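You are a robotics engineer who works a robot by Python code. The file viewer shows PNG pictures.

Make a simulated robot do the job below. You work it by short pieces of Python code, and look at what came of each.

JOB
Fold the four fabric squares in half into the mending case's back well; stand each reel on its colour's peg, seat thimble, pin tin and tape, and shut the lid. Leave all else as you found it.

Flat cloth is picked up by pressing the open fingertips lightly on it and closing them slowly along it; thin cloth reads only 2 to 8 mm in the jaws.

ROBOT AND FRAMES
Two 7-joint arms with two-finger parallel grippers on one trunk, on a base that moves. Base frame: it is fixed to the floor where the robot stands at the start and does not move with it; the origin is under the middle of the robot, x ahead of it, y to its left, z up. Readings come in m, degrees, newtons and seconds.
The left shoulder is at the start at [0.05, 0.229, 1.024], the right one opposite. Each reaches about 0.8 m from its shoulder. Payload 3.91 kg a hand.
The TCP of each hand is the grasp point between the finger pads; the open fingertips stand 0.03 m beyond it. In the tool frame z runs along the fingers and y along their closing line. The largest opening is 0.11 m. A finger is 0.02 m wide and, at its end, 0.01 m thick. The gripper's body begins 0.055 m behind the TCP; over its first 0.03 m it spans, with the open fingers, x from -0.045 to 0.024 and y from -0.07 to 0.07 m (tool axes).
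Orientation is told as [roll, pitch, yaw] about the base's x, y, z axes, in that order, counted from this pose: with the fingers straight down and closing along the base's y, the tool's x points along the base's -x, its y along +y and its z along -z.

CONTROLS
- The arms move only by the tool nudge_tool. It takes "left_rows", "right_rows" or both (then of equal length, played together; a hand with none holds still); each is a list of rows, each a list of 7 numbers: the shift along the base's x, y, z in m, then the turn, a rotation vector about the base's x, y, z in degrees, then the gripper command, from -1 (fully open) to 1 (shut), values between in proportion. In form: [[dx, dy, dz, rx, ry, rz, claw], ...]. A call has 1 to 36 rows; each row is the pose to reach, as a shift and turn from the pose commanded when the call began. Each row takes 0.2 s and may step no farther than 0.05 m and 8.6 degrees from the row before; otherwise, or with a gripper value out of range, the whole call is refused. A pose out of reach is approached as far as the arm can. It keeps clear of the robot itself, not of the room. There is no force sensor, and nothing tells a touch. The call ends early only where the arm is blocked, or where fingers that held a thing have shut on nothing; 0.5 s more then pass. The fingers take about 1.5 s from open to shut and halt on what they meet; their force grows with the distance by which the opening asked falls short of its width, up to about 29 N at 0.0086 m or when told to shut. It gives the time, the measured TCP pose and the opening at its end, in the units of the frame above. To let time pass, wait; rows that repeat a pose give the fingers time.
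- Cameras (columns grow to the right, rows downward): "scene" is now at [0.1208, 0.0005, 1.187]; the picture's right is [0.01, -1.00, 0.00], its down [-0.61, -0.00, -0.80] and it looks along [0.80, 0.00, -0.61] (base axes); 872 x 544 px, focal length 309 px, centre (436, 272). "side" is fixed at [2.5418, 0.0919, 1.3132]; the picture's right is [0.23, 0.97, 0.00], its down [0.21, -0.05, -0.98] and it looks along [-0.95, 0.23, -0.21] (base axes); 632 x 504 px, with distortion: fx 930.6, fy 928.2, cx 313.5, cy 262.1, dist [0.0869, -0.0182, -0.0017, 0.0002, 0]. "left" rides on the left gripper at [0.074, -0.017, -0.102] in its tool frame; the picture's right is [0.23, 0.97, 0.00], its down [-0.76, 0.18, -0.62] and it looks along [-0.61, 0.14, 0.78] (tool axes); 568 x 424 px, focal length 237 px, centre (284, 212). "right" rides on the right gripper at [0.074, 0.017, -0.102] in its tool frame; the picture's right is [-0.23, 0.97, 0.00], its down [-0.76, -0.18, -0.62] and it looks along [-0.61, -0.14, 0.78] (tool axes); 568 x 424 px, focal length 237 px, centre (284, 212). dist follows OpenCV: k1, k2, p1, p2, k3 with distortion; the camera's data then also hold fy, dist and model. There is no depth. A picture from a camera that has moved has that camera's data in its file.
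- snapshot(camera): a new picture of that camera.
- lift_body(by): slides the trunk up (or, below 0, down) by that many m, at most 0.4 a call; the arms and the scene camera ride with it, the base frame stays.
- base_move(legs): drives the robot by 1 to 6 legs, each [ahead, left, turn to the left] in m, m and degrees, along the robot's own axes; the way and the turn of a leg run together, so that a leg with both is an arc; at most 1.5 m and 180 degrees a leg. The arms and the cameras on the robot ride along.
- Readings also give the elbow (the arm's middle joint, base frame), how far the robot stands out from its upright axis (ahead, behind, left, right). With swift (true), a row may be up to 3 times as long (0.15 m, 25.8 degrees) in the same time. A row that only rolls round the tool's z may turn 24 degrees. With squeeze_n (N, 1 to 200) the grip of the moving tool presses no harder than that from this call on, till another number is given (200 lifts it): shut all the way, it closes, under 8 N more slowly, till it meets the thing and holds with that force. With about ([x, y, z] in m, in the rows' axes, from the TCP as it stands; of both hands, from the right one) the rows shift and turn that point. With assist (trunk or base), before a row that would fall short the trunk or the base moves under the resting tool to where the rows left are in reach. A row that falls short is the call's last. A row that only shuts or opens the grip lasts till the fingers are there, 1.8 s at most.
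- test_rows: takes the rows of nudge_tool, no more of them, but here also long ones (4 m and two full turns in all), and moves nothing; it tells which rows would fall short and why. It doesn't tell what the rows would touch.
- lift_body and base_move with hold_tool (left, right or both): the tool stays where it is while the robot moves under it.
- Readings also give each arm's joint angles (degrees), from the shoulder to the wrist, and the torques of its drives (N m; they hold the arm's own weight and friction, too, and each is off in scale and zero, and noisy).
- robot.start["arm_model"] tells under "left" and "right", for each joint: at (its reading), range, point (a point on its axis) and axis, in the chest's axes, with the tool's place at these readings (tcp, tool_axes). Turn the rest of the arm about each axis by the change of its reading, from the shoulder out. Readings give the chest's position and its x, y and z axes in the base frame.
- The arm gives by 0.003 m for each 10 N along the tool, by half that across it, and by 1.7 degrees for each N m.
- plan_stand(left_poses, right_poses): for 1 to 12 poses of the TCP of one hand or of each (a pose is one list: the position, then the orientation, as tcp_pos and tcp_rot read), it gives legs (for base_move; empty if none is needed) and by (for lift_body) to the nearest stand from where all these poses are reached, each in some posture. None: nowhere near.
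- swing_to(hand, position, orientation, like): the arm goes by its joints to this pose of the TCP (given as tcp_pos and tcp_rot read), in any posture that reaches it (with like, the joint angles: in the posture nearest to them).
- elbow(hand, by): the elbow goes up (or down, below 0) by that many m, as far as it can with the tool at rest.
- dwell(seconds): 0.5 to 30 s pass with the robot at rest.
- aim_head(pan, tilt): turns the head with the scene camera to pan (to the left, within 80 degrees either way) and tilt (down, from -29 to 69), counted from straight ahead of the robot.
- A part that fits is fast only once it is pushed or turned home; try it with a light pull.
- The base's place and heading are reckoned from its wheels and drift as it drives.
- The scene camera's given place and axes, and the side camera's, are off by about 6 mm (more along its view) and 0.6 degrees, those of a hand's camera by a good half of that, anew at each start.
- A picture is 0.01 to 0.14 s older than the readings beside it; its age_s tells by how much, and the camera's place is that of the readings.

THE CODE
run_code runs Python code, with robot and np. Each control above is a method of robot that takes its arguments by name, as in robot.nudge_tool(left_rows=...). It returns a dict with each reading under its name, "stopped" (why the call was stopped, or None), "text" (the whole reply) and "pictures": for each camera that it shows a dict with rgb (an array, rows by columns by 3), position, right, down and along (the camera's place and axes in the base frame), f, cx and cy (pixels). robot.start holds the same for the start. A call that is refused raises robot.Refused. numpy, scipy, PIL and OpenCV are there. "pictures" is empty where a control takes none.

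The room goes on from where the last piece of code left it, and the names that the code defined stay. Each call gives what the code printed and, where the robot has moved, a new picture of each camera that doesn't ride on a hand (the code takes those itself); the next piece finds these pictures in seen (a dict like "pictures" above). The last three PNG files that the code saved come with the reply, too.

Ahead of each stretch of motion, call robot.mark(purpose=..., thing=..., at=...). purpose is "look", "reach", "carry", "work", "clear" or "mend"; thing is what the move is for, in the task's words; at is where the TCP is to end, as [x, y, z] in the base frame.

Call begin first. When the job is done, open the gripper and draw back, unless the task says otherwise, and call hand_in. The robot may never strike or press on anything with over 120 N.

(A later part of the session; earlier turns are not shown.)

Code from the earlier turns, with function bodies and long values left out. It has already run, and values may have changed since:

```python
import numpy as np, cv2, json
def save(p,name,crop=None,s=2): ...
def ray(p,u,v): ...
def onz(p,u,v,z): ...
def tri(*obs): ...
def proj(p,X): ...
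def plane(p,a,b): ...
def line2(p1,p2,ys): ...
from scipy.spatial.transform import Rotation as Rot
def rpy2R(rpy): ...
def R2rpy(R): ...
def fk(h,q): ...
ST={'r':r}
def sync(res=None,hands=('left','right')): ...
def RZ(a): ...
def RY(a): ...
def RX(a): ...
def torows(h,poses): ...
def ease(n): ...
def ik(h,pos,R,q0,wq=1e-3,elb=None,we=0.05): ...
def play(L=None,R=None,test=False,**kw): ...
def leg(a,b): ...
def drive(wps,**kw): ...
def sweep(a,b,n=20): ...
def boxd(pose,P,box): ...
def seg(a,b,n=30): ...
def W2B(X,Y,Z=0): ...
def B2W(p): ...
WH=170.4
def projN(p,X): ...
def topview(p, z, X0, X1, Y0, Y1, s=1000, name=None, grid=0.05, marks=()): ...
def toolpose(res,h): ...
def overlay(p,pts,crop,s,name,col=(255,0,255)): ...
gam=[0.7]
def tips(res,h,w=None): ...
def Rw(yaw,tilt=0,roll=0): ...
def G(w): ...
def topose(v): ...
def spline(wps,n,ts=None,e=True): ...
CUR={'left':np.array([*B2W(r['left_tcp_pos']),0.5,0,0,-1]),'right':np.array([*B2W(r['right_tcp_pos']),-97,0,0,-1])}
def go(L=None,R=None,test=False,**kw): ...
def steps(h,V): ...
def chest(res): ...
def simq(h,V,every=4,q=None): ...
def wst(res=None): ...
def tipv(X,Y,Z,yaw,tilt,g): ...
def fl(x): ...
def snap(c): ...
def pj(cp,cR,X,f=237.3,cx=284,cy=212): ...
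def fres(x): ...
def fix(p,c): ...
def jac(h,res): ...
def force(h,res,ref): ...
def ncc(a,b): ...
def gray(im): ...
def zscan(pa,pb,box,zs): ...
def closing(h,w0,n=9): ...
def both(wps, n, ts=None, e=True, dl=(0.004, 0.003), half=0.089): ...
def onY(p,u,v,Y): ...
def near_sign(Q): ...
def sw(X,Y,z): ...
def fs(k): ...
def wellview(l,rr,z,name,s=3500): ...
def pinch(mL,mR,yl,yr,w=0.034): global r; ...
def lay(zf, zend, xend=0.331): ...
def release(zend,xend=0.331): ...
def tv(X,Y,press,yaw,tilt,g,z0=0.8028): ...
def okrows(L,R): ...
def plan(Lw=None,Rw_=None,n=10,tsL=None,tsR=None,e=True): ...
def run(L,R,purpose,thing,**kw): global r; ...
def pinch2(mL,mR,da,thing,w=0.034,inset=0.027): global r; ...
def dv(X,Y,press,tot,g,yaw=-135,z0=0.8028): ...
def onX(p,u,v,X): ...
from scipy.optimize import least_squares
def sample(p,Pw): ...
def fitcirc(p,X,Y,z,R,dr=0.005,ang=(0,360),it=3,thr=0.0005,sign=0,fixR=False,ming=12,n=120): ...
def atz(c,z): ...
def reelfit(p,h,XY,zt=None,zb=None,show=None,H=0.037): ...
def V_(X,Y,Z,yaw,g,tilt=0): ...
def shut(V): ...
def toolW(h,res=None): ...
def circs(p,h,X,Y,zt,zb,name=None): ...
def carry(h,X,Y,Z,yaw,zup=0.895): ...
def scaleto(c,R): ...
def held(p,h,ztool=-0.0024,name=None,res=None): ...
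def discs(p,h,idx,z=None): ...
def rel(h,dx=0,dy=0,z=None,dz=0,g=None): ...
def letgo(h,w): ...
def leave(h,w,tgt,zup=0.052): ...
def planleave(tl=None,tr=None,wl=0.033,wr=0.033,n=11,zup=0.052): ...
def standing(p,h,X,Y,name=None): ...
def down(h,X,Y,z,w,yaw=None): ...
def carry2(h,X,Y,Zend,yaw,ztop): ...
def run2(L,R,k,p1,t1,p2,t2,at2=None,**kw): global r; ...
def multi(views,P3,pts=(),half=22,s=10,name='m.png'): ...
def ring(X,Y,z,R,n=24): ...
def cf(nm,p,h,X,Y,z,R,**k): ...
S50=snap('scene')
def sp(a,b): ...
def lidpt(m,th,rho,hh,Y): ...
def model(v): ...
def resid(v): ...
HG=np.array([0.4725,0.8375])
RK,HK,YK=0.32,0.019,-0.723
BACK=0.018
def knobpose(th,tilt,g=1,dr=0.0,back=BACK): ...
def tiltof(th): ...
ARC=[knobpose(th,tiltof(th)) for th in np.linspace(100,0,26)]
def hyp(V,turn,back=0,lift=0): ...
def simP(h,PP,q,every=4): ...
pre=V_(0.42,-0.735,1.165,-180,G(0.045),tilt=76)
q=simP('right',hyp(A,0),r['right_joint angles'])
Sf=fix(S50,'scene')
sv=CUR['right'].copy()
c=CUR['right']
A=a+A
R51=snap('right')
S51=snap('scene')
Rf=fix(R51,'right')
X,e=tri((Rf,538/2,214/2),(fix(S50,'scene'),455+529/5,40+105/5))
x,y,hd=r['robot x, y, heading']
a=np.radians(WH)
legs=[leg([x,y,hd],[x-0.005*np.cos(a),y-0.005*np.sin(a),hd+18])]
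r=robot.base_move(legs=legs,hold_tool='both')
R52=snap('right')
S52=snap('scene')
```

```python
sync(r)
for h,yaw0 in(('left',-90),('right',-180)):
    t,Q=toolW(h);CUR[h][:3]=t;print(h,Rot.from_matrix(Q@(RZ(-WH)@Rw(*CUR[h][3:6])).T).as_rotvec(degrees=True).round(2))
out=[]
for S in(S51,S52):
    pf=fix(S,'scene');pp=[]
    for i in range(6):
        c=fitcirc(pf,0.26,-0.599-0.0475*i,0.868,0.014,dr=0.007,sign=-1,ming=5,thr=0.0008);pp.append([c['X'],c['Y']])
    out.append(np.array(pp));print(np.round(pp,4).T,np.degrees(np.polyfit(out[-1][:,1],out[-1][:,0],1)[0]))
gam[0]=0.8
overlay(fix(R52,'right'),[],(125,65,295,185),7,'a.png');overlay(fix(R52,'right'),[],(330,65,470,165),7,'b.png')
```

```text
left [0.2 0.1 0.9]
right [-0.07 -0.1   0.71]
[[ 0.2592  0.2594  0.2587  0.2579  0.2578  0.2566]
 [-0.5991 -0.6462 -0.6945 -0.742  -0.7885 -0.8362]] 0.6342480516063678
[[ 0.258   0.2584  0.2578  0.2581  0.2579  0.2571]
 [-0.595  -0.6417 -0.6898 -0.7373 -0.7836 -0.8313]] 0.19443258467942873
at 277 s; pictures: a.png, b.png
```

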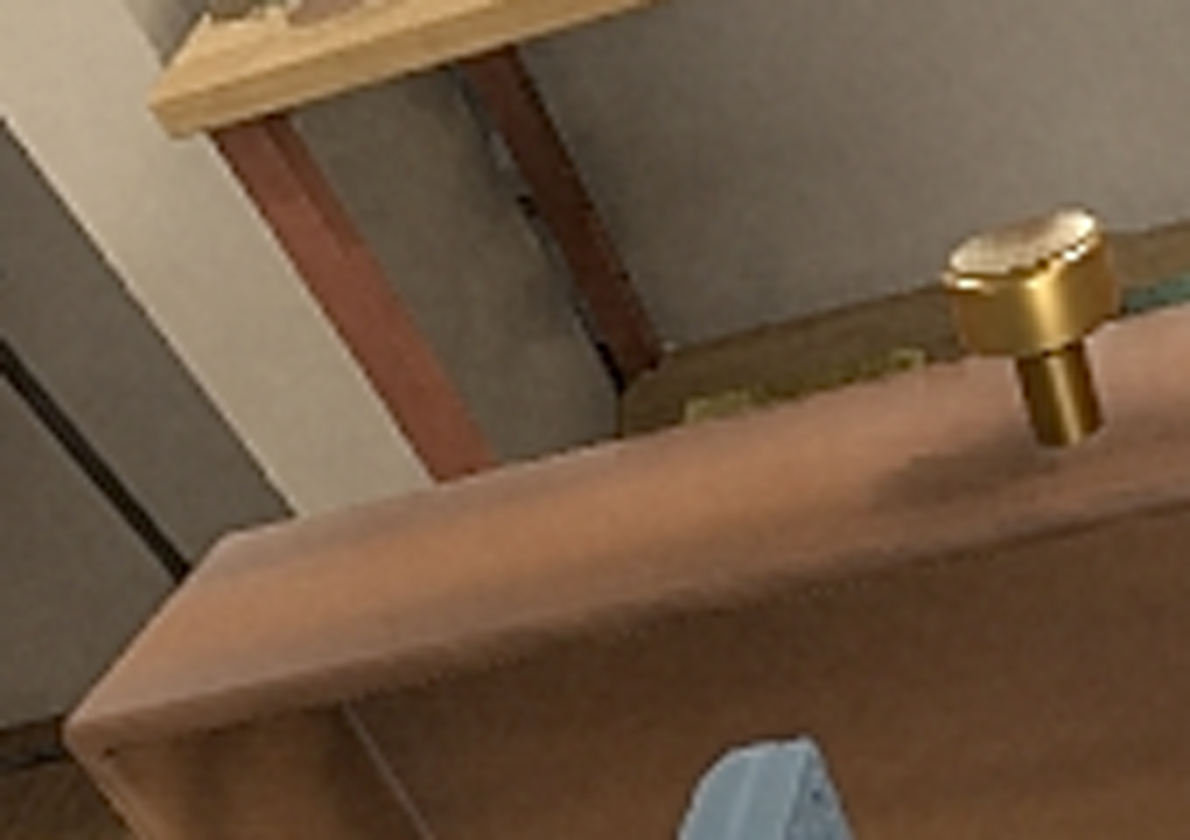

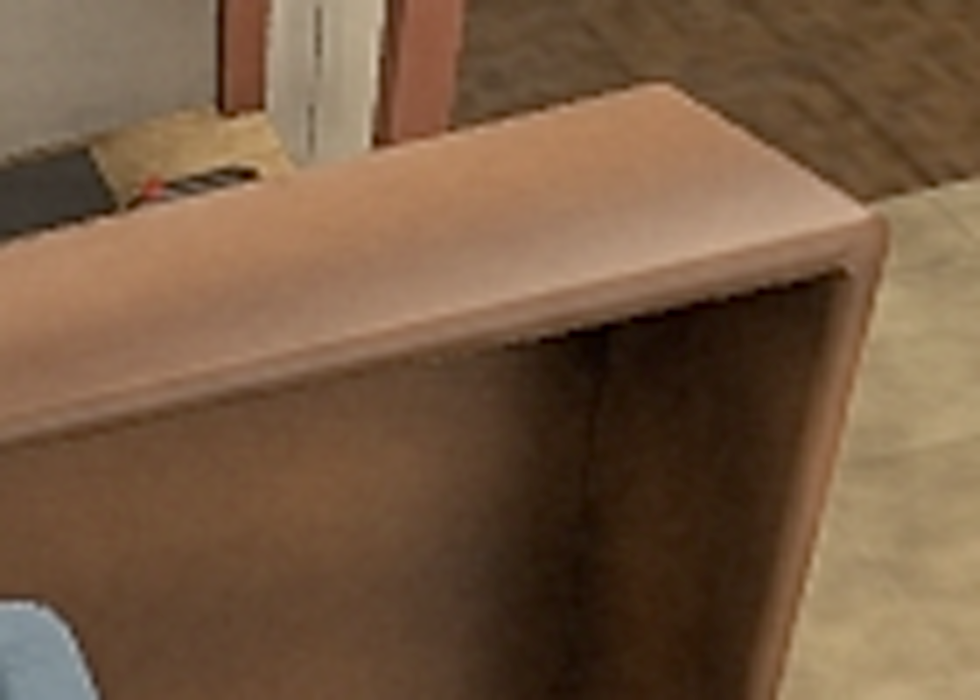

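```python
Rf=fix(R52,'right');WD=0.2975
obs=[((133.9,169.3),(0,0,1)),((157.6,141.4),(0,1,1)),((425.4,76.4),(0,1,-1)),((457.4,96.7),(0,0,-1))]
def res2(v):
    Xh,zh,Yc,yaw,T,hk,rt=v;e=[]
    def P(rho,hh,dy):
        p=lidpt((0,zh),100,rho,hh,dy);return RZ(yaw)@p+np.array([Xh,Yc,0])
    for (u,w),(a,b,c) in obs: e+=list(proj(Rf,W2B(*P(0.2995,b*T,c*WD/2)))-np.array([u,w]))
    e+=list(proj(Rf,W2B(*P(0.2995,hk,0)))-np.array([277.6,126.1]))
    e+=list(proj(Rf,W2B(*P(rt,hk,0)))-np.array([271.4,99.7]))
    return np.array(e)
s=least_squares(res2,[0.472,0.838,-0.72,0,0.056,0.019,0.327],x_scale=[.001,.001,.001,.3,.001,.001,.001]);print(s.x.round(4),s.fun.round(1))
v=s.x;kn=RZ(v[3])@lidpt((0,v[1]),100,v[6]-0.0065,v[5],0)+np.array([v[0],v[2],0]);print('knob head centre',kn)
print('head dia',np.linalg.norm([172,40])/7/Rf['f']*((W2B(*kn)-Rf['position'])@Rf['along']))
```

```text
[ 0.4762  0.841  -0.716   0.4086  0.0602  0.0215  0.3248] [-0.9 -0.8 -1.1 -0.5 -1.   1.2  0.   0.   1.5  0.3  1.1 -0.3]
knob head centre [ 0.5526 -0.7155  1.1508]
head dia 0.02307647135523617
at 277 s; pictures: none, as the robot has not moved
```

```python
CUR['right'][3]=-179.3;CUR['left'][3]=-89.1
def atknob(k,tilt,back,g): a=np.radians(tilt);return np.array([k[0]-back*np.sin(a),k[1],k[2]+back*np.cos(a),-180,tilt,0,g])
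tg=atknob(np.array([0.551,-0.7145,1.151]),80,0.048,G(0.042))
_,Rp=plan(None,[tg],n=4);simq('right',Rp,4)
run(None,Rp,'reach','lid')
R53=snap('right');gam[0]=0.8;overlay(fix(R53,'right'),[W2B(*kn)],(225,100,345,210),9,'a.png');save(R53,'b.png',None,2)
```

```text
r 3 [ 116.   28. -113.   52. -133.   43.   68.] 0.0 elbow [ 0.0756 -0.8886  1.1473]
every row is in reach
left W [ 0.1586 -0.4158  0.9346] err mm [ 0.1  0.  -0.1] w 0.0488 elbow [-0.0885 -0.2602  1.0559] 
   q [94.5, 15.2, -78.7, 69.8, 89.8, -103.4, -52.8] tau [20.42, -1.23, 8.17, 0.1, -0.12, 0.01, 0.03]
right W [ 0.5036 -0.7145  1.1592] err mm [-0.1 -0.  -0.1] w 0.0436 elbow [ 0.0768 -0.8893  1.145 ] 
   q [115.8, 28.0, -111.1, 51.5, -133.0, 43.2, 66.8] tau [13.45, -2.11, 3.1, -2.8, -0.68, -0.37, 0.03]
t 278.0 chest [-0.3294 -0.6487  1.0283] None
at 278 s; pictures: scene, side, a.png, b.png
```

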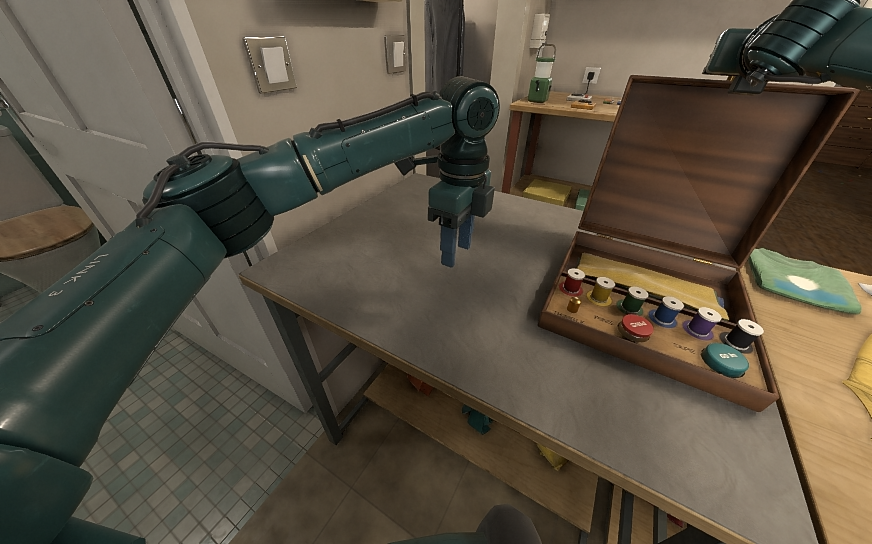

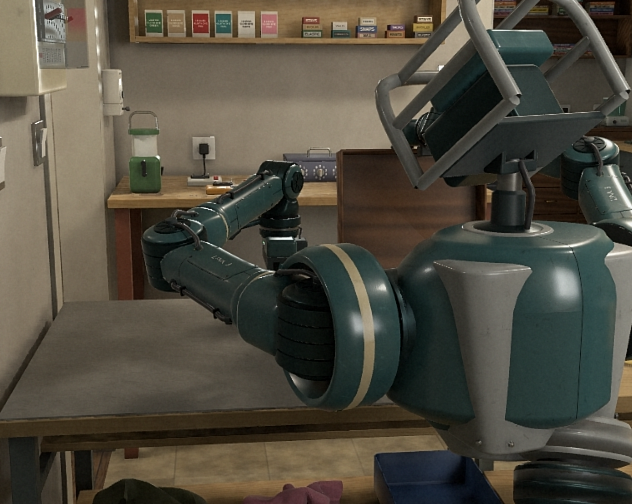

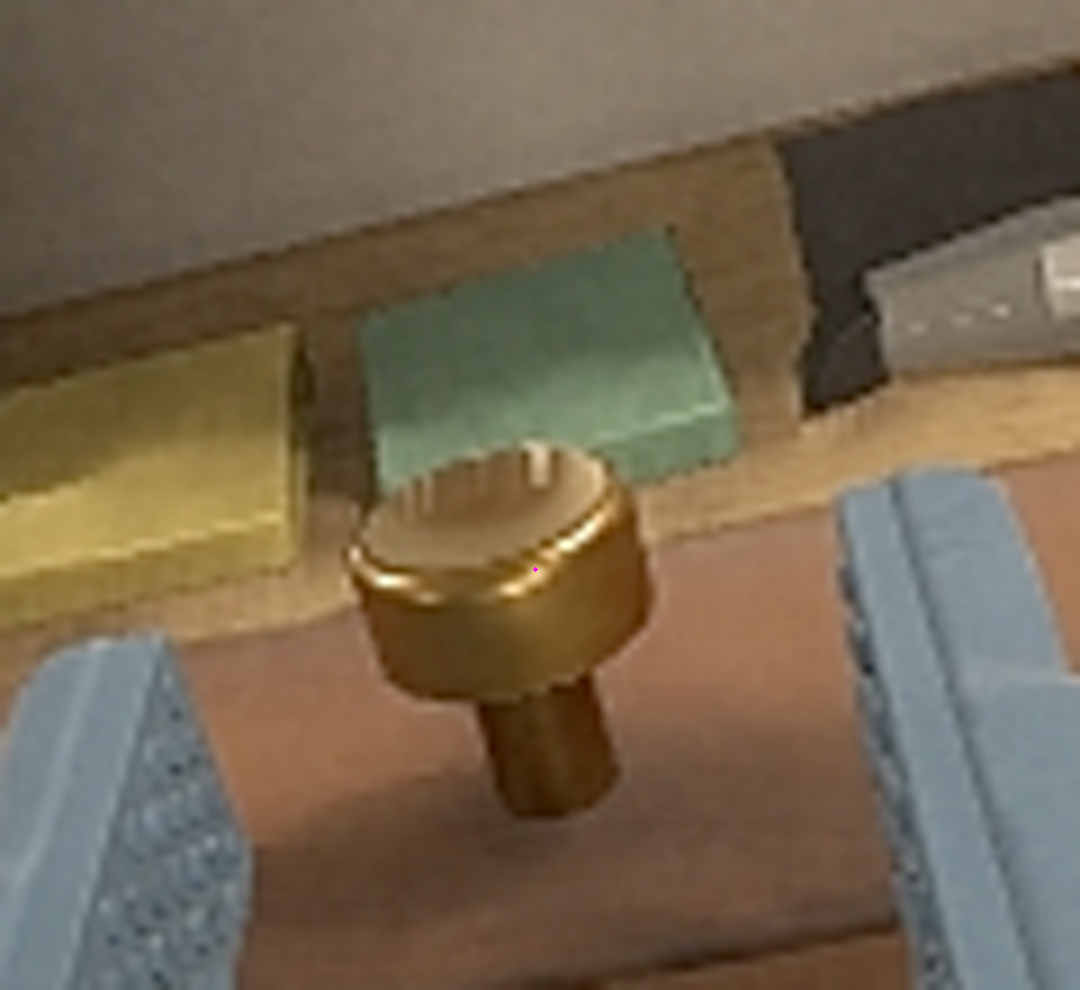

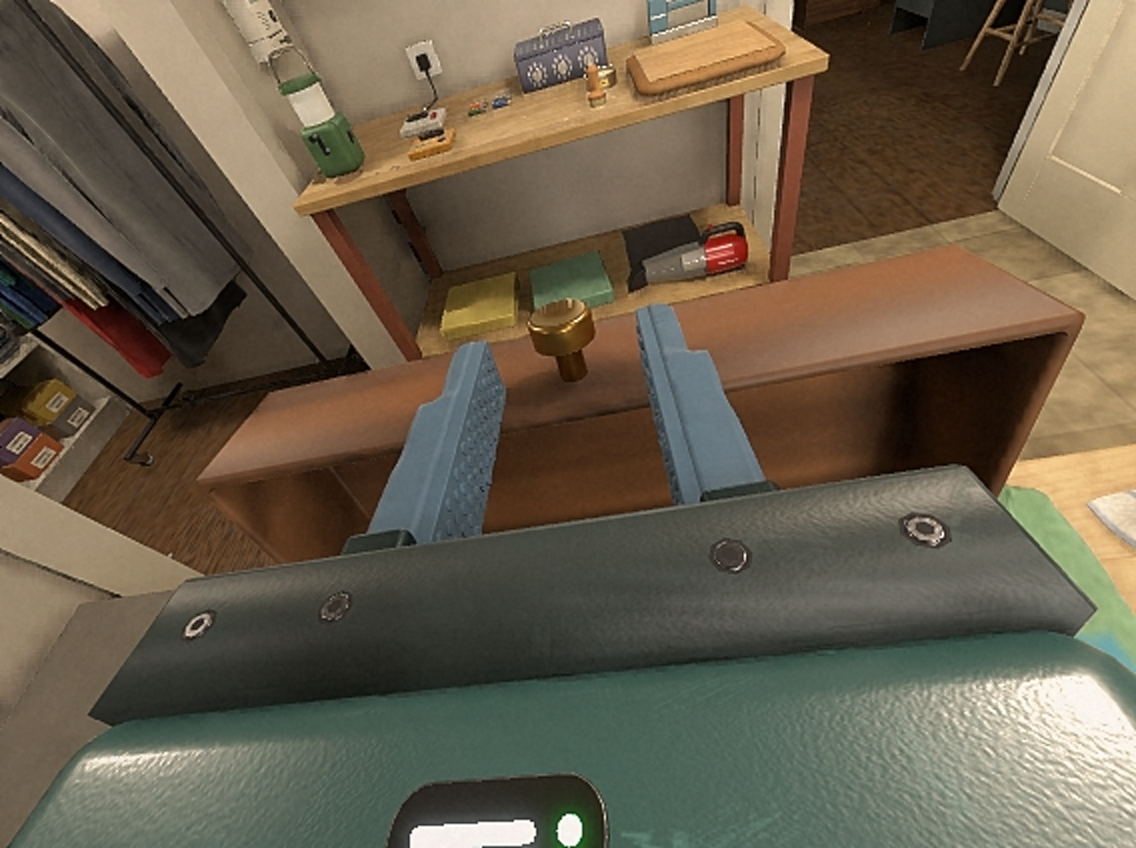

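```python
A_,B_=fix(R52,'right'),fix(R53,'right')
for nm,a,b in(('top',(271.4,99.7),(279.1,156.9)),('stem',(277.6,126.1),(287.2,187)),('FL',(133.9,169.3),(98,240.5)),('BL',(157.6,141.4),(134.5,195.5)),('BR',(425.4,76.4),(472.5,122)),('FR',(457.4,96.7),(543,158))):
    X,e=tri((A_,*a),(B_,*b));print(nm,B2W(X).round(4),e)
Rf=B_;obs=[((98,240.5),(0,0,1)),((134.5,195.5),(0,1,1)),((472.5,122),(0,1,-1)),((543,158),(0,0,-1))]
def res3(v):
    Xh,zh,Yc,yaw,T,hk,rt=v;e=[]
    def P(rho,hh,dy):
        p=lidpt((0,zh),100,rho,hh,dy);return RZ(yaw)@p+np.array([Xh,Yc,0])
    for (u,w),(a,b,c) in obs: e+=list(proj(Rf,W2B(*P(0.2995,b*T,c*WD/2)))-np.array([u,w]))
    e+=list(proj(Rf,W2B(*P(0.2995,hk,0)))-np.array([287.2,187]))
    e+=list(proj(Rf,W2B(*P(rt,hk,0)))-np.array([279.1,156.9]))
    return np.array(e)
s=least_squares(res3,[0.472,0.838,-0.72,0,0.056,0.019,0.327],x_scale=[.001,.001,.001,.3,.001,.001,.001]);print(s.x.round(4),s.fun.round(1))
v=s.x;kn=RZ(v[3])@lidpt((0,v[1]),100,v[6]-0.006,v[5],0)+np.array([v[0],v[2],0]);print('knob head centre',kn)
```

```text
top [ 0.5474 -0.7146  1.1603] [0.0007, 0.0007]
stem [ 0.5454 -0.7142  1.1354] [0.0004, 0.0004]
FL [ 0.5275 -0.5667  1.1346] [0.0, 0.0]
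BL [ 0.5789 -0.5722  1.1293] [0.0006, 0.0006]
BR [ 0.5999 -0.8698  1.119 ] [0.0013, 0.0013]
FR [ 0.5281 -0.8634  1.1364] [0.0004, 0.0004]
[ 0.4757  0.8404 -0.7146  0.3846  0.0619  0.0215  0.3246] [-2.6  0.5  0.9 -1.4  1.4  0.4 -1.9  0.2  1.4  0.3  1.5 -0.4]
knob head centre [ 0.5522 -0.7141  1.1504]
at 278 s; pictures: none, as the robot has not moved
```

```python
KN=np.array([0.552,-0.7133,1.1506])
tg=atknob(KN,80,0.018,G(0.036))
_,Rp=plan(None,[tg],n=3);simq('right',Rp,4)
ok=run(None,shut(Rp),'reach','lid',squeeze_n=20)
R54=snap('right');r54=ST['r'];S54=snap('scene');overlay(fix(R54,'right'),[W2B(*KN)],(225,110,345,230),8,'a.png');save(R54,'b.png',None,2)
```

```text
r 2 [ 111.   21. -110.   35. -128.   37.   58.] 0.0 elbow [ 0.0851 -0.8492  1.1293]
every row is in reach
left W [ 0.1584 -0.4156  0.9346] err mm [-0.   0.2 -0.1] w 0.0488 elbow [-0.0885 -0.2591  1.056 ] 
   q [94.5, 15.2, -78.7, 69.8, 89.8, -103.4, -52.8] tau [20.7, -1.05, 7.85, 0.05, -0.14, 0.0, 0.07]
right W [ 0.5344 -0.7122  1.1532] err mm [ 0.2  1.1 -0.5] w 0.0216 elbow [ 0.0852 -0.8483  1.129 ] 
   q [111.1, 20.8, -109.1, 34.6, -127.1, 36.7, 57.6] tau [14.72, -0.37, 1.78, -3.68, -0.65, -0.42, -0.03]
t 280.3 chest [-0.3295 -0.6486  1.0283] None
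at 280 s; pictures: scene, side, a.png, b.png
```

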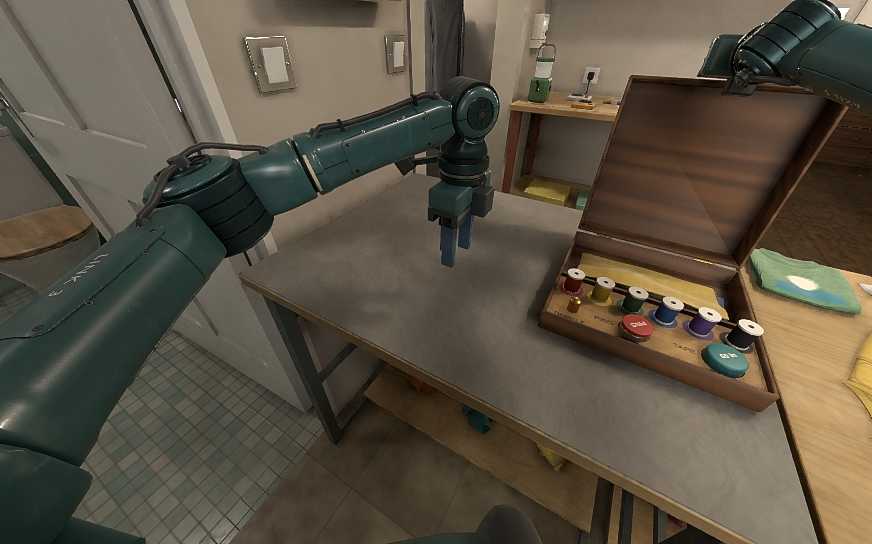

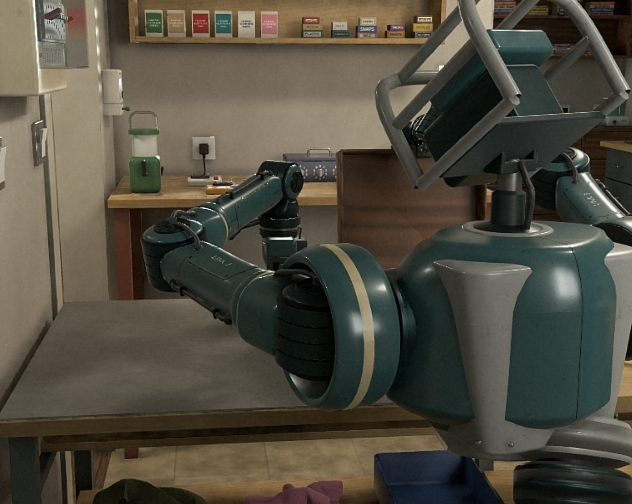

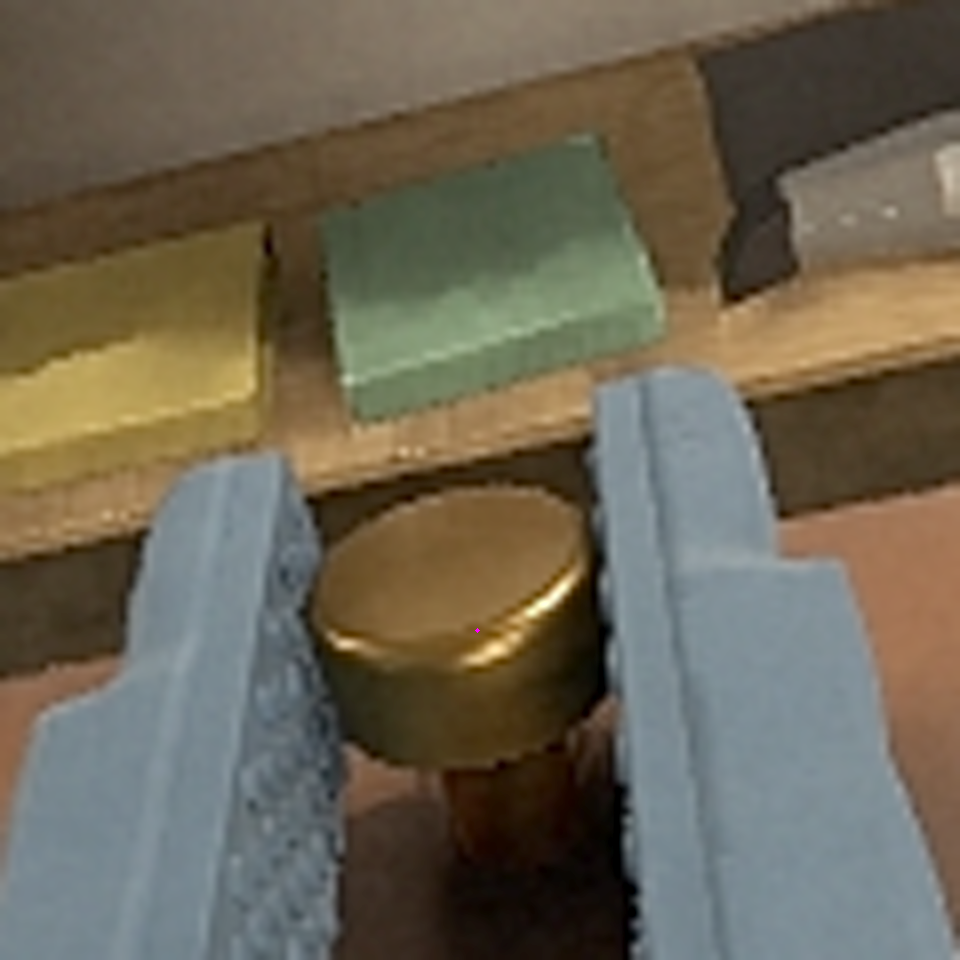

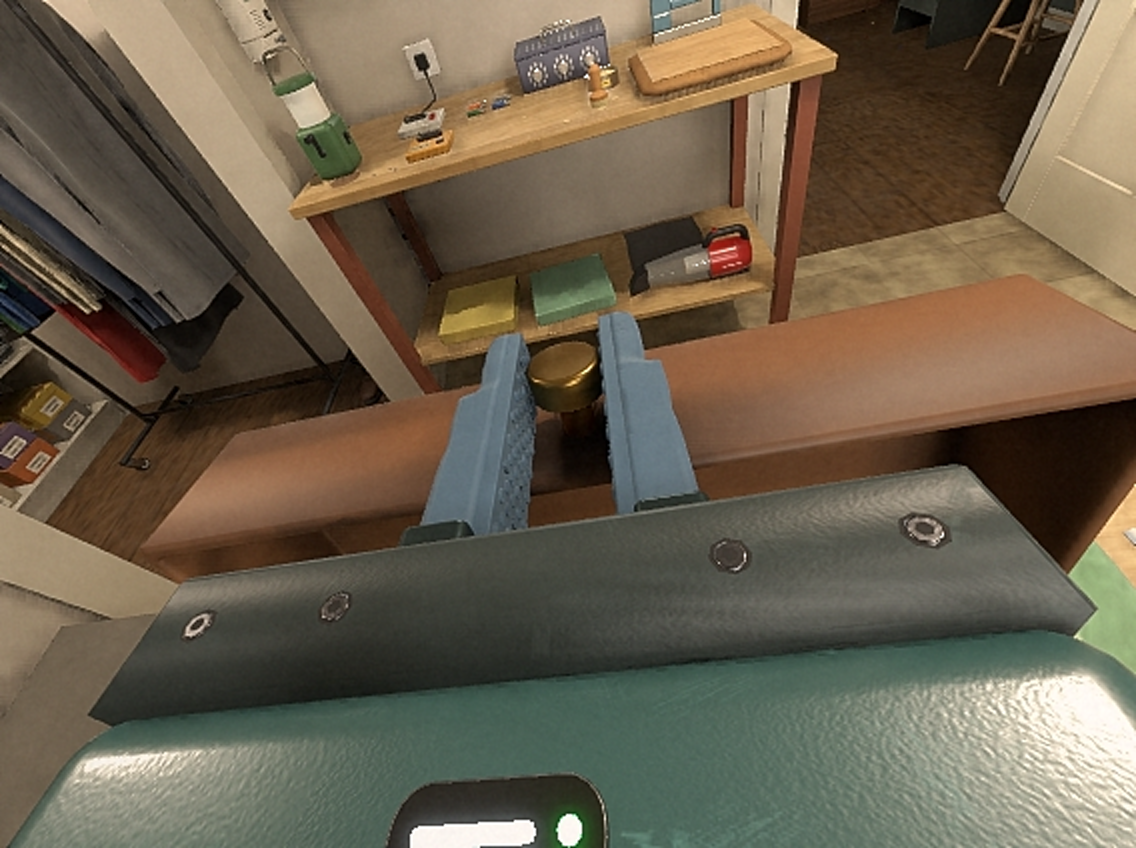

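```python
H100=np.array([0.4757,0.8404]);H0=np.array([0.471,0.8382]);RK,HK=0.3186,0.0215
k0=lidpt(H100,100,RK,HK,0);H100=H100+(KN-k0)[[0,2]];print(H100)
def arcpose(th,g=1):
    f=th/100;Hh=H0+(H100-H0)*f;k=lidpt(Hh,th,RK,HK,-0.7125);return atknob(k,np.interp(th,[0,100],[32,80]),0.018,g)
def arc(t0,t1,n): return [arcpose(t0+(t1-t0)*s) for s in ease(n)]
Rp=arc(100,70,8);print(np.round(Rp,4)[:,[0,2,4]],steps('right',Rp))
run(None,Rp,'work','lid')
R55=snap('right');S55=snap('scene');overlay(fix(R55,'right'),[],(225,110,345,230),8,'a.png');save(R55,'b.png',None,2)
pf=fix(S55,'scene');print(np.round([[c['X'],c['Y']] for c in [fitcirc(pf,0.26,-0.595-0.0475*i,0.868,0.014,dr=0.007,sign=-1,ming=5,thr=0.0008) for i in range(6)] if c],4).T)
```

```text
[0.4755 0.8406]
[[ 0.5205  1.1571 78.7906]
 [ 0.5008  1.1609 77.075 ]
 [ 0.4771  1.1637 75.0219]
 [ 0.4513  1.1648 72.8   ]
 [ 0.4255  1.1638 70.5781]
 [ 0.402   1.161  68.525 ]
 [ 0.3825  1.1574 66.8094]
 [ 0.369   1.154  65.6   ]] (np.float64(0.0258), np.float64(2.22))
every row is in reach
left W [ 0.159  -0.4158  0.9344] err mm [ 0.5 -0.  -0.3] w 0.0488 elbow [-0.0885 -0.2591  1.056 ] 
   q [94.5, 15.2, -78.7, 69.8, 89.8, -103.4, -52.8] tau [21.12, -1.09, 7.51, 0.27, -0.16, -0.01, 0.05]
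right W [ 0.3699 -0.7133  1.1527] err mm [ 0.9 -0.8 -1.3] w 0.0216 elbow [ 0.0374 -0.963   1.181 ] 
   q [129.4, 40.2, -111.1, 86.1, -120.7, 67.8, 69.5] tau [12.42, -5.48, 6.23, -4.2, -1.1, -0.96, -0.06]
t 282.5 chest [-0.3288 -0.6488  1.0287] None
[[ 0.2584  0.2573  0.2563  0.2583  0.258   0.2572]
 [-0.5947 -0.6413 -0.6897 -0.7371 -0.7836 -0.8312]]
at 282 s; pictures: scene, side, a.png, b.png
```

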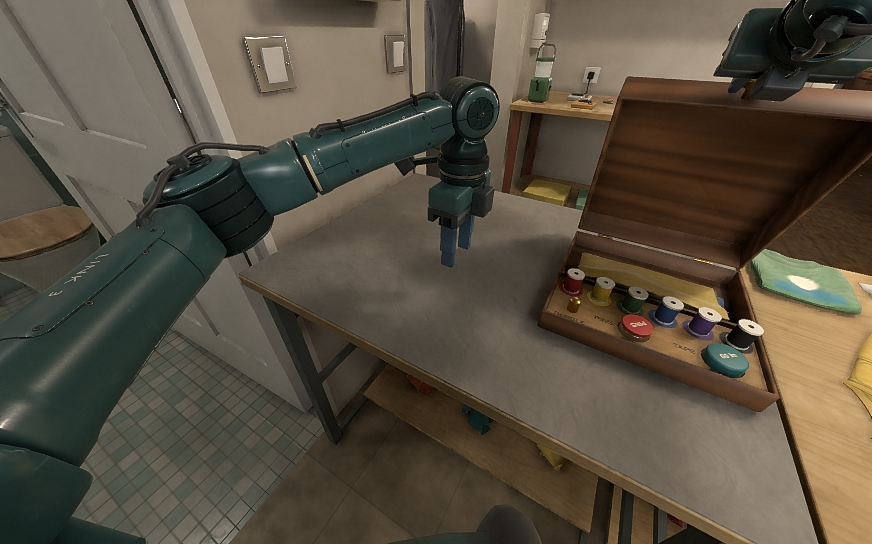

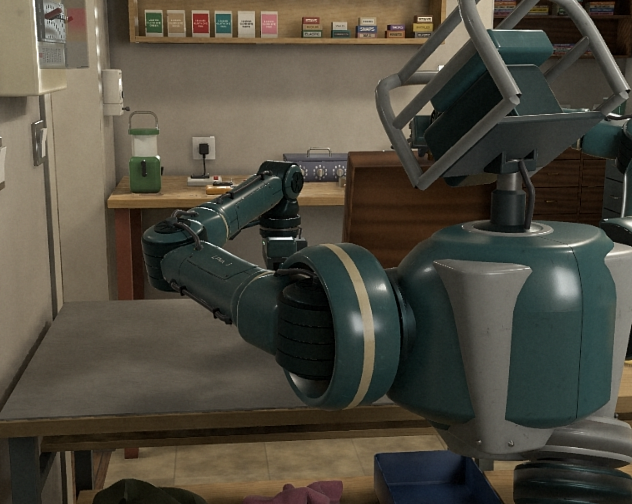

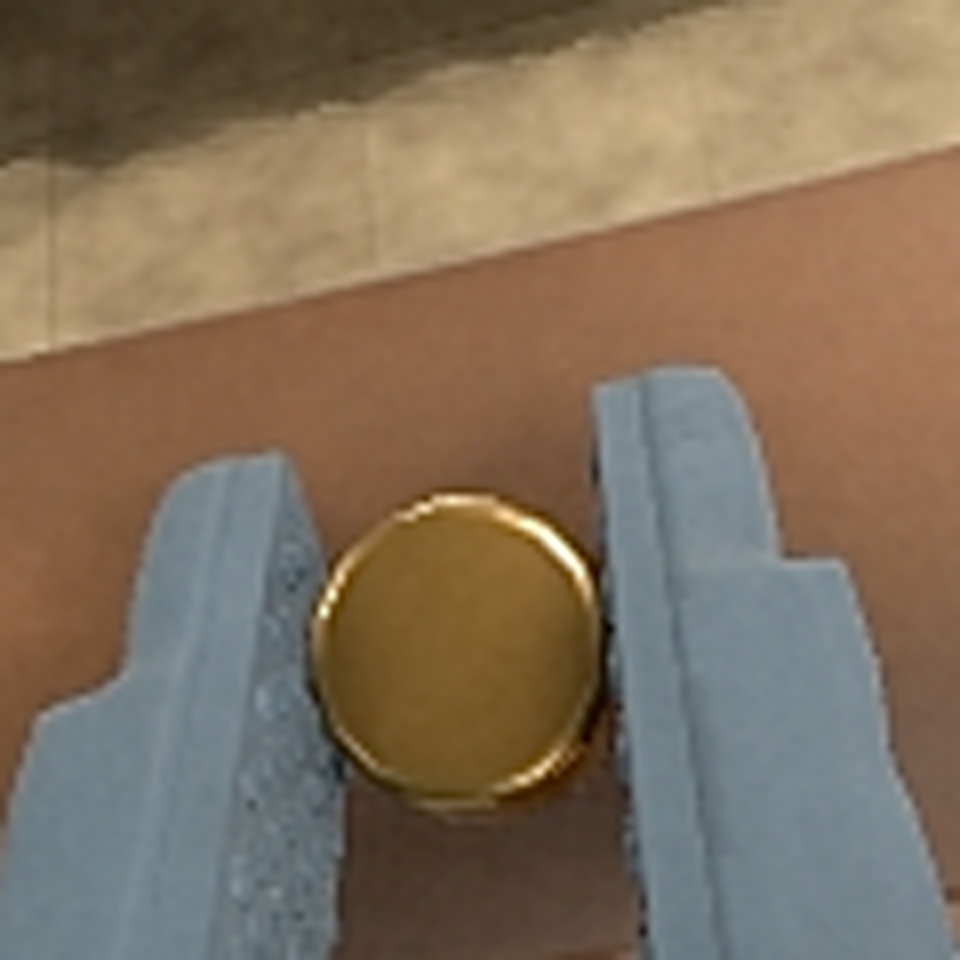

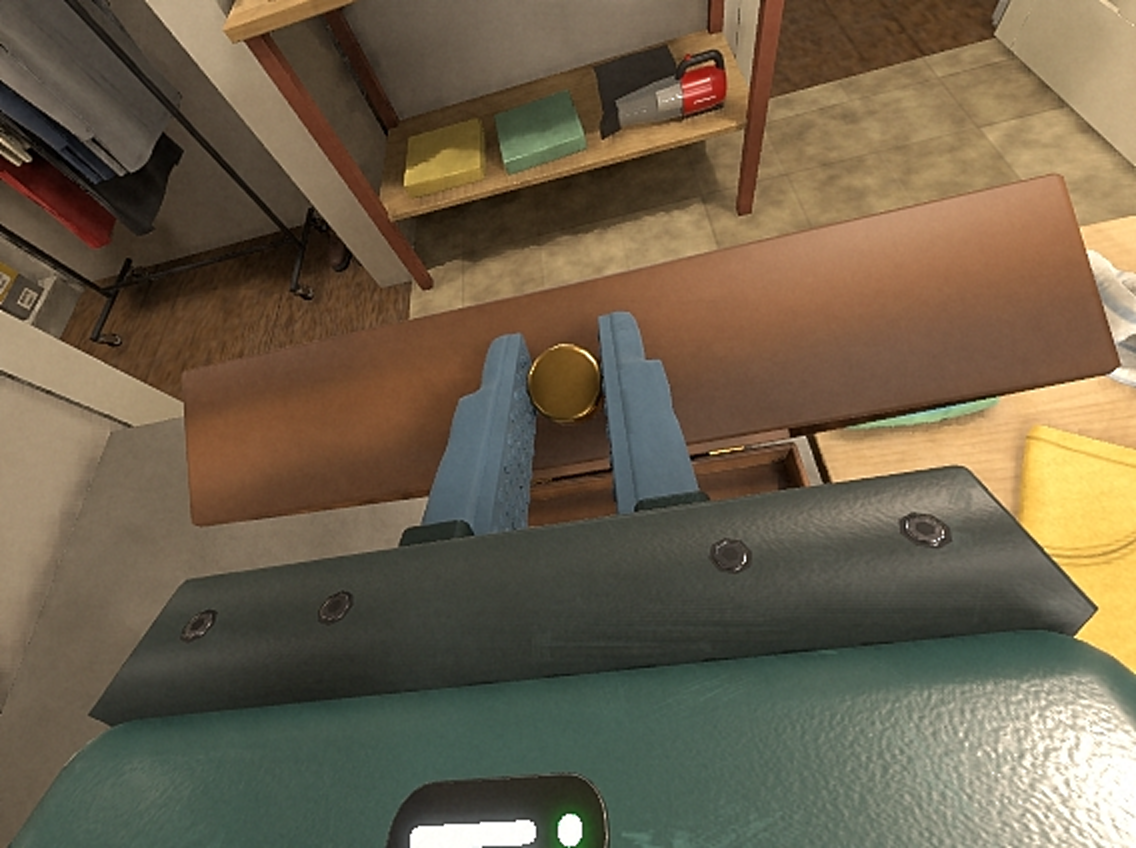

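```python
def arcpose(th,dr=0,g=1,dy=0):
    f=th/100;Hh=H0+(H100-H0)*f;k=lidpt(Hh,th,RK+dr,HK,-0.7125+dy);return atknob(k,np.interp(th,[0,100],[32,80]),0.018,g)
def arc(t0,t1,n,d0,d1,y0=0,y1=0): return [arcpose(t0+(t1-t0)*s,d0+(d1-d0)*min(1,3*s),dy=y0+(y1-y0)*s) for s in ease(n)]
Rp=arc(70,35,8,0,-0.0017,0,-0.0004)
run(None,Rp,'work','lid')
e=toolW('right')[0]-CUR['right'][:3];a=np.radians(35);print('radial, tangential err mm',1000*(e@[-np.cos(a),0,np.sin(a)]),1000*(e@[np.sin(a),0,np.cos(a)]))
R56=snap('right');S56=snap('scene');overlay(fix(R56,'right'),[],(225,110,345,230),8,'a.png');save(R56,'b.png',None,2)
```

```text
every row is in reach
left W [ 0.1593 -0.4161  0.9344] err mm [ 0.9 -0.3 -0.3] w 0.0488 elbow [-0.0884 -0.2601  1.0561] 
   q [94.6, 15.2, -78.7, 69.7, 89.8, -103.4, -52.8] tau [20.31, -0.98, 7.87, 0.17, -0.13, 0.03, 0.06]
right W [ 0.2134 -0.7139  1.049 ] err mm [ 1.7 -1.  -1.3] w 0.0216 elbow [ 0.018  -1.0087  1.17  ] 
   q [132.8, 49.5, -110.5, 119.5, -109.3, 84.5, 86.7] tau [9.25, -4.97, 6.21, -2.71, -0.54, -0.56, -0.04]
t 284.4 chest [-0.3286 -0.6489  1.0285] None
radial, tangential err mm -2.0948494189244458 -0.0778678983889848
at 284 s; pictures: scene, side, a.png, b.png
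```

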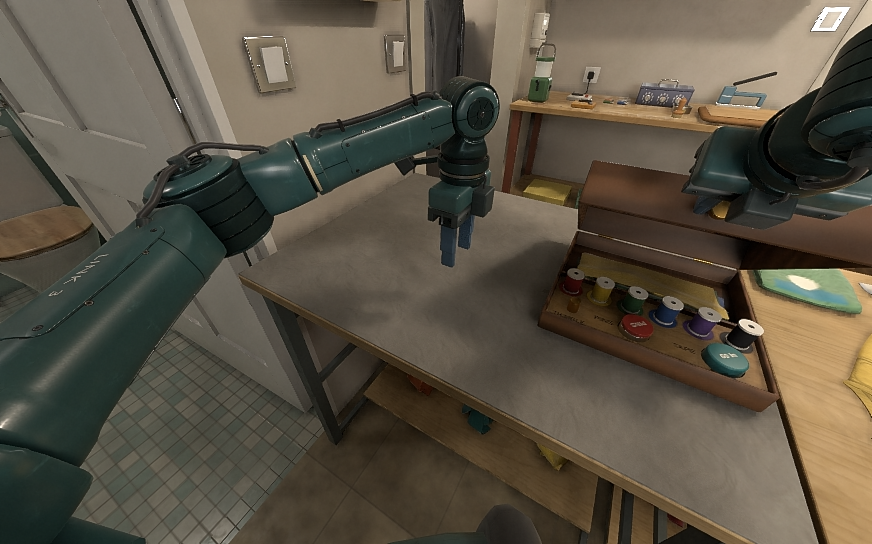

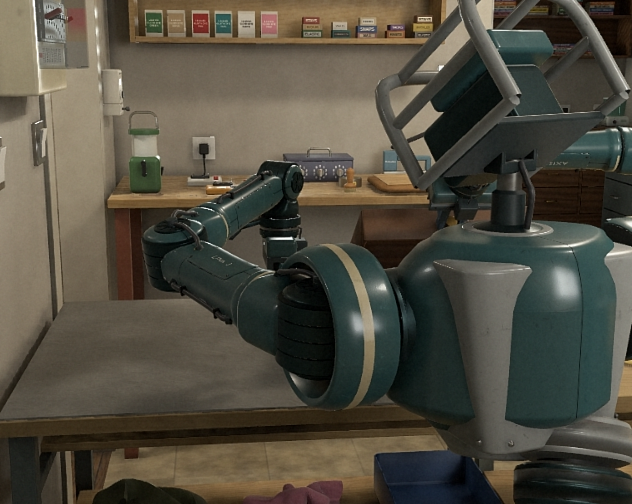

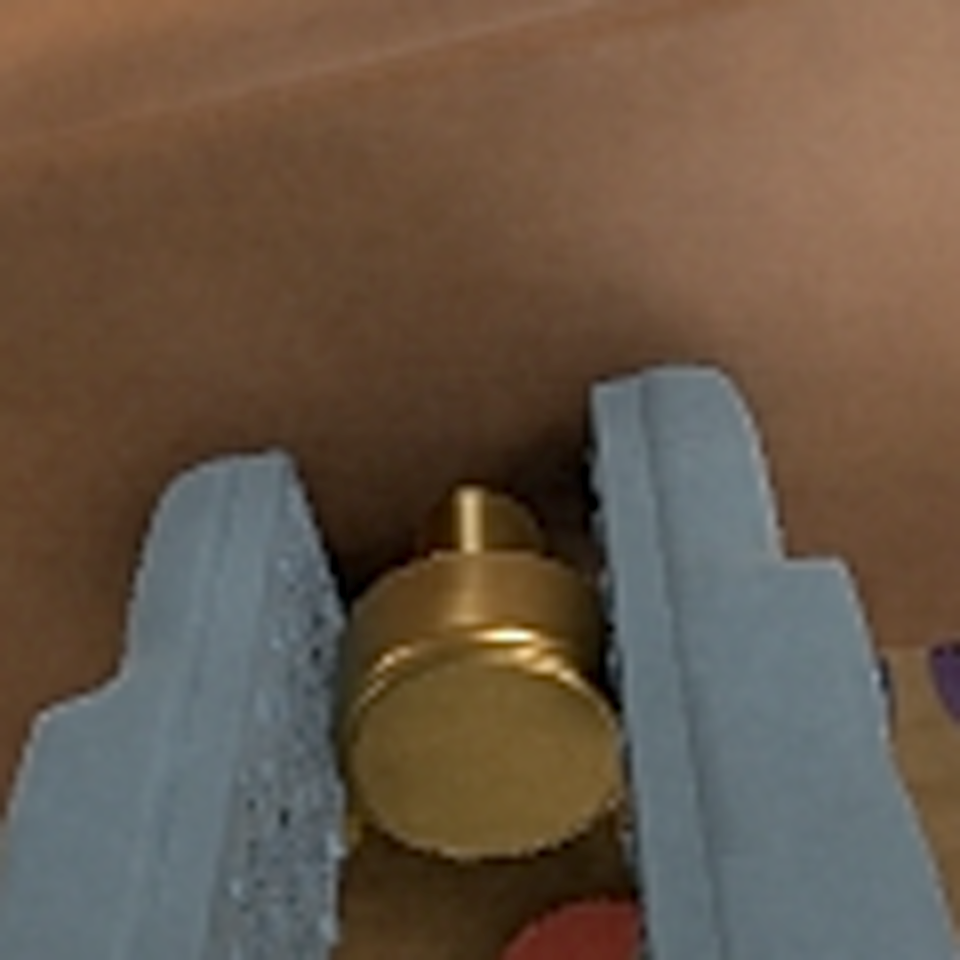

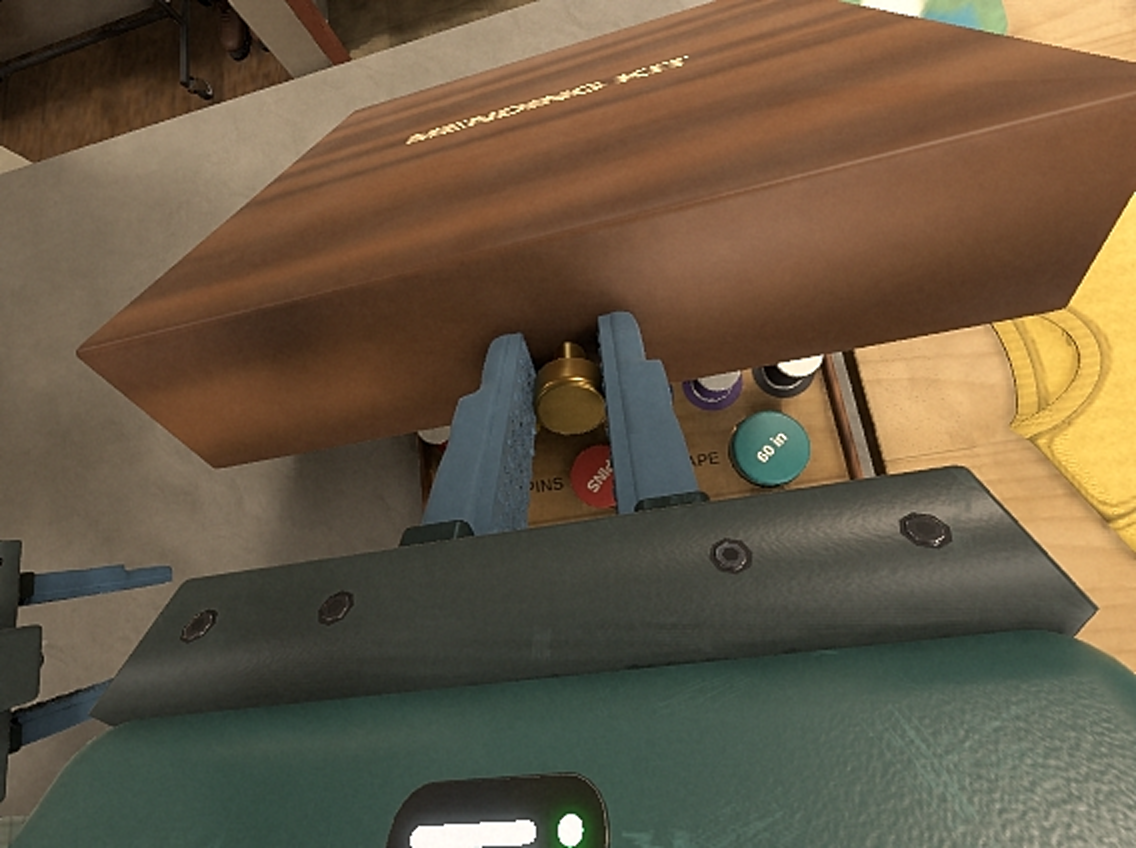

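```python
def arcpose(th,dr=0,g=1,dy=0):
    f=th/100;Hh=H0+(H100-H0)*f;k=lidpt(Hh,th,RK+dr,HK,-0.7125+dy);return atknob(k,np.interp(th,[0,35],[42,48.8]),0.018,g)
Rp=arc(35,3,8,-0.0017,-0.0028,-0.0004,-0.001);simq('right',Rp,4)
run(None,Rp,'work','lid')
e=toolW('right')[0]-CUR['right'][:3];a=np.radians(3);print('radial, tangential err mm',1000*(e@[-np.cos(a),0,np.sin(a)]),1000*(e@[np.sin(a),0,np.cos(a)]))
R57=snap('right');S57=snap('scene');L57=snap('left');overlay(fix(R57,'right'),[],(225,110,345,230),8,'a.png');save(R57,'b.png',None,2);save(L57,'c.png',None,2)
```

```text
r 3 [ 128.   51. -114.  132. -114.   85.   99.] 0.0 elbow [ 0.0278 -1.0106  1.1513]
r 7 [ 118.   49. -120.  137. -125.   83.  110.] 0.0 elbow [ 0.049  -0.9979  1.1213]
every row is in reach
left W [ 0.1585 -0.4158  0.9349] err mm [0.  0.  0.2] w 0.0488 elbow [-0.0888 -0.2591  1.0561] 
   q [94.6, 15.2, -78.7, 69.7, 89.8, -103.4, -52.8] tau [20.88, -1.46, 7.84, -0.02, -0.13, 0.03, 0.03]
right W [ 0.1441 -0.7143  0.89  ] err mm [-0.6 -0.8  0.5] w 0.0216 elbow [ 0.0474 -0.9975  1.1219] 
   q [118.3, 49.0, -120.0, 136.9, -125.2, 83.6, 110.3] tau [7.63, -3.63, 4.12, -1.85, -0.64, -0.31, -0.03]
t 286.4 chest [-0.3293 -0.6488  1.0283] None
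radial, tangential err mm 0.6011117951307523 0.44631900428873184
at 286 s; pictures: scene, side, a.png, b.png, c.png
```

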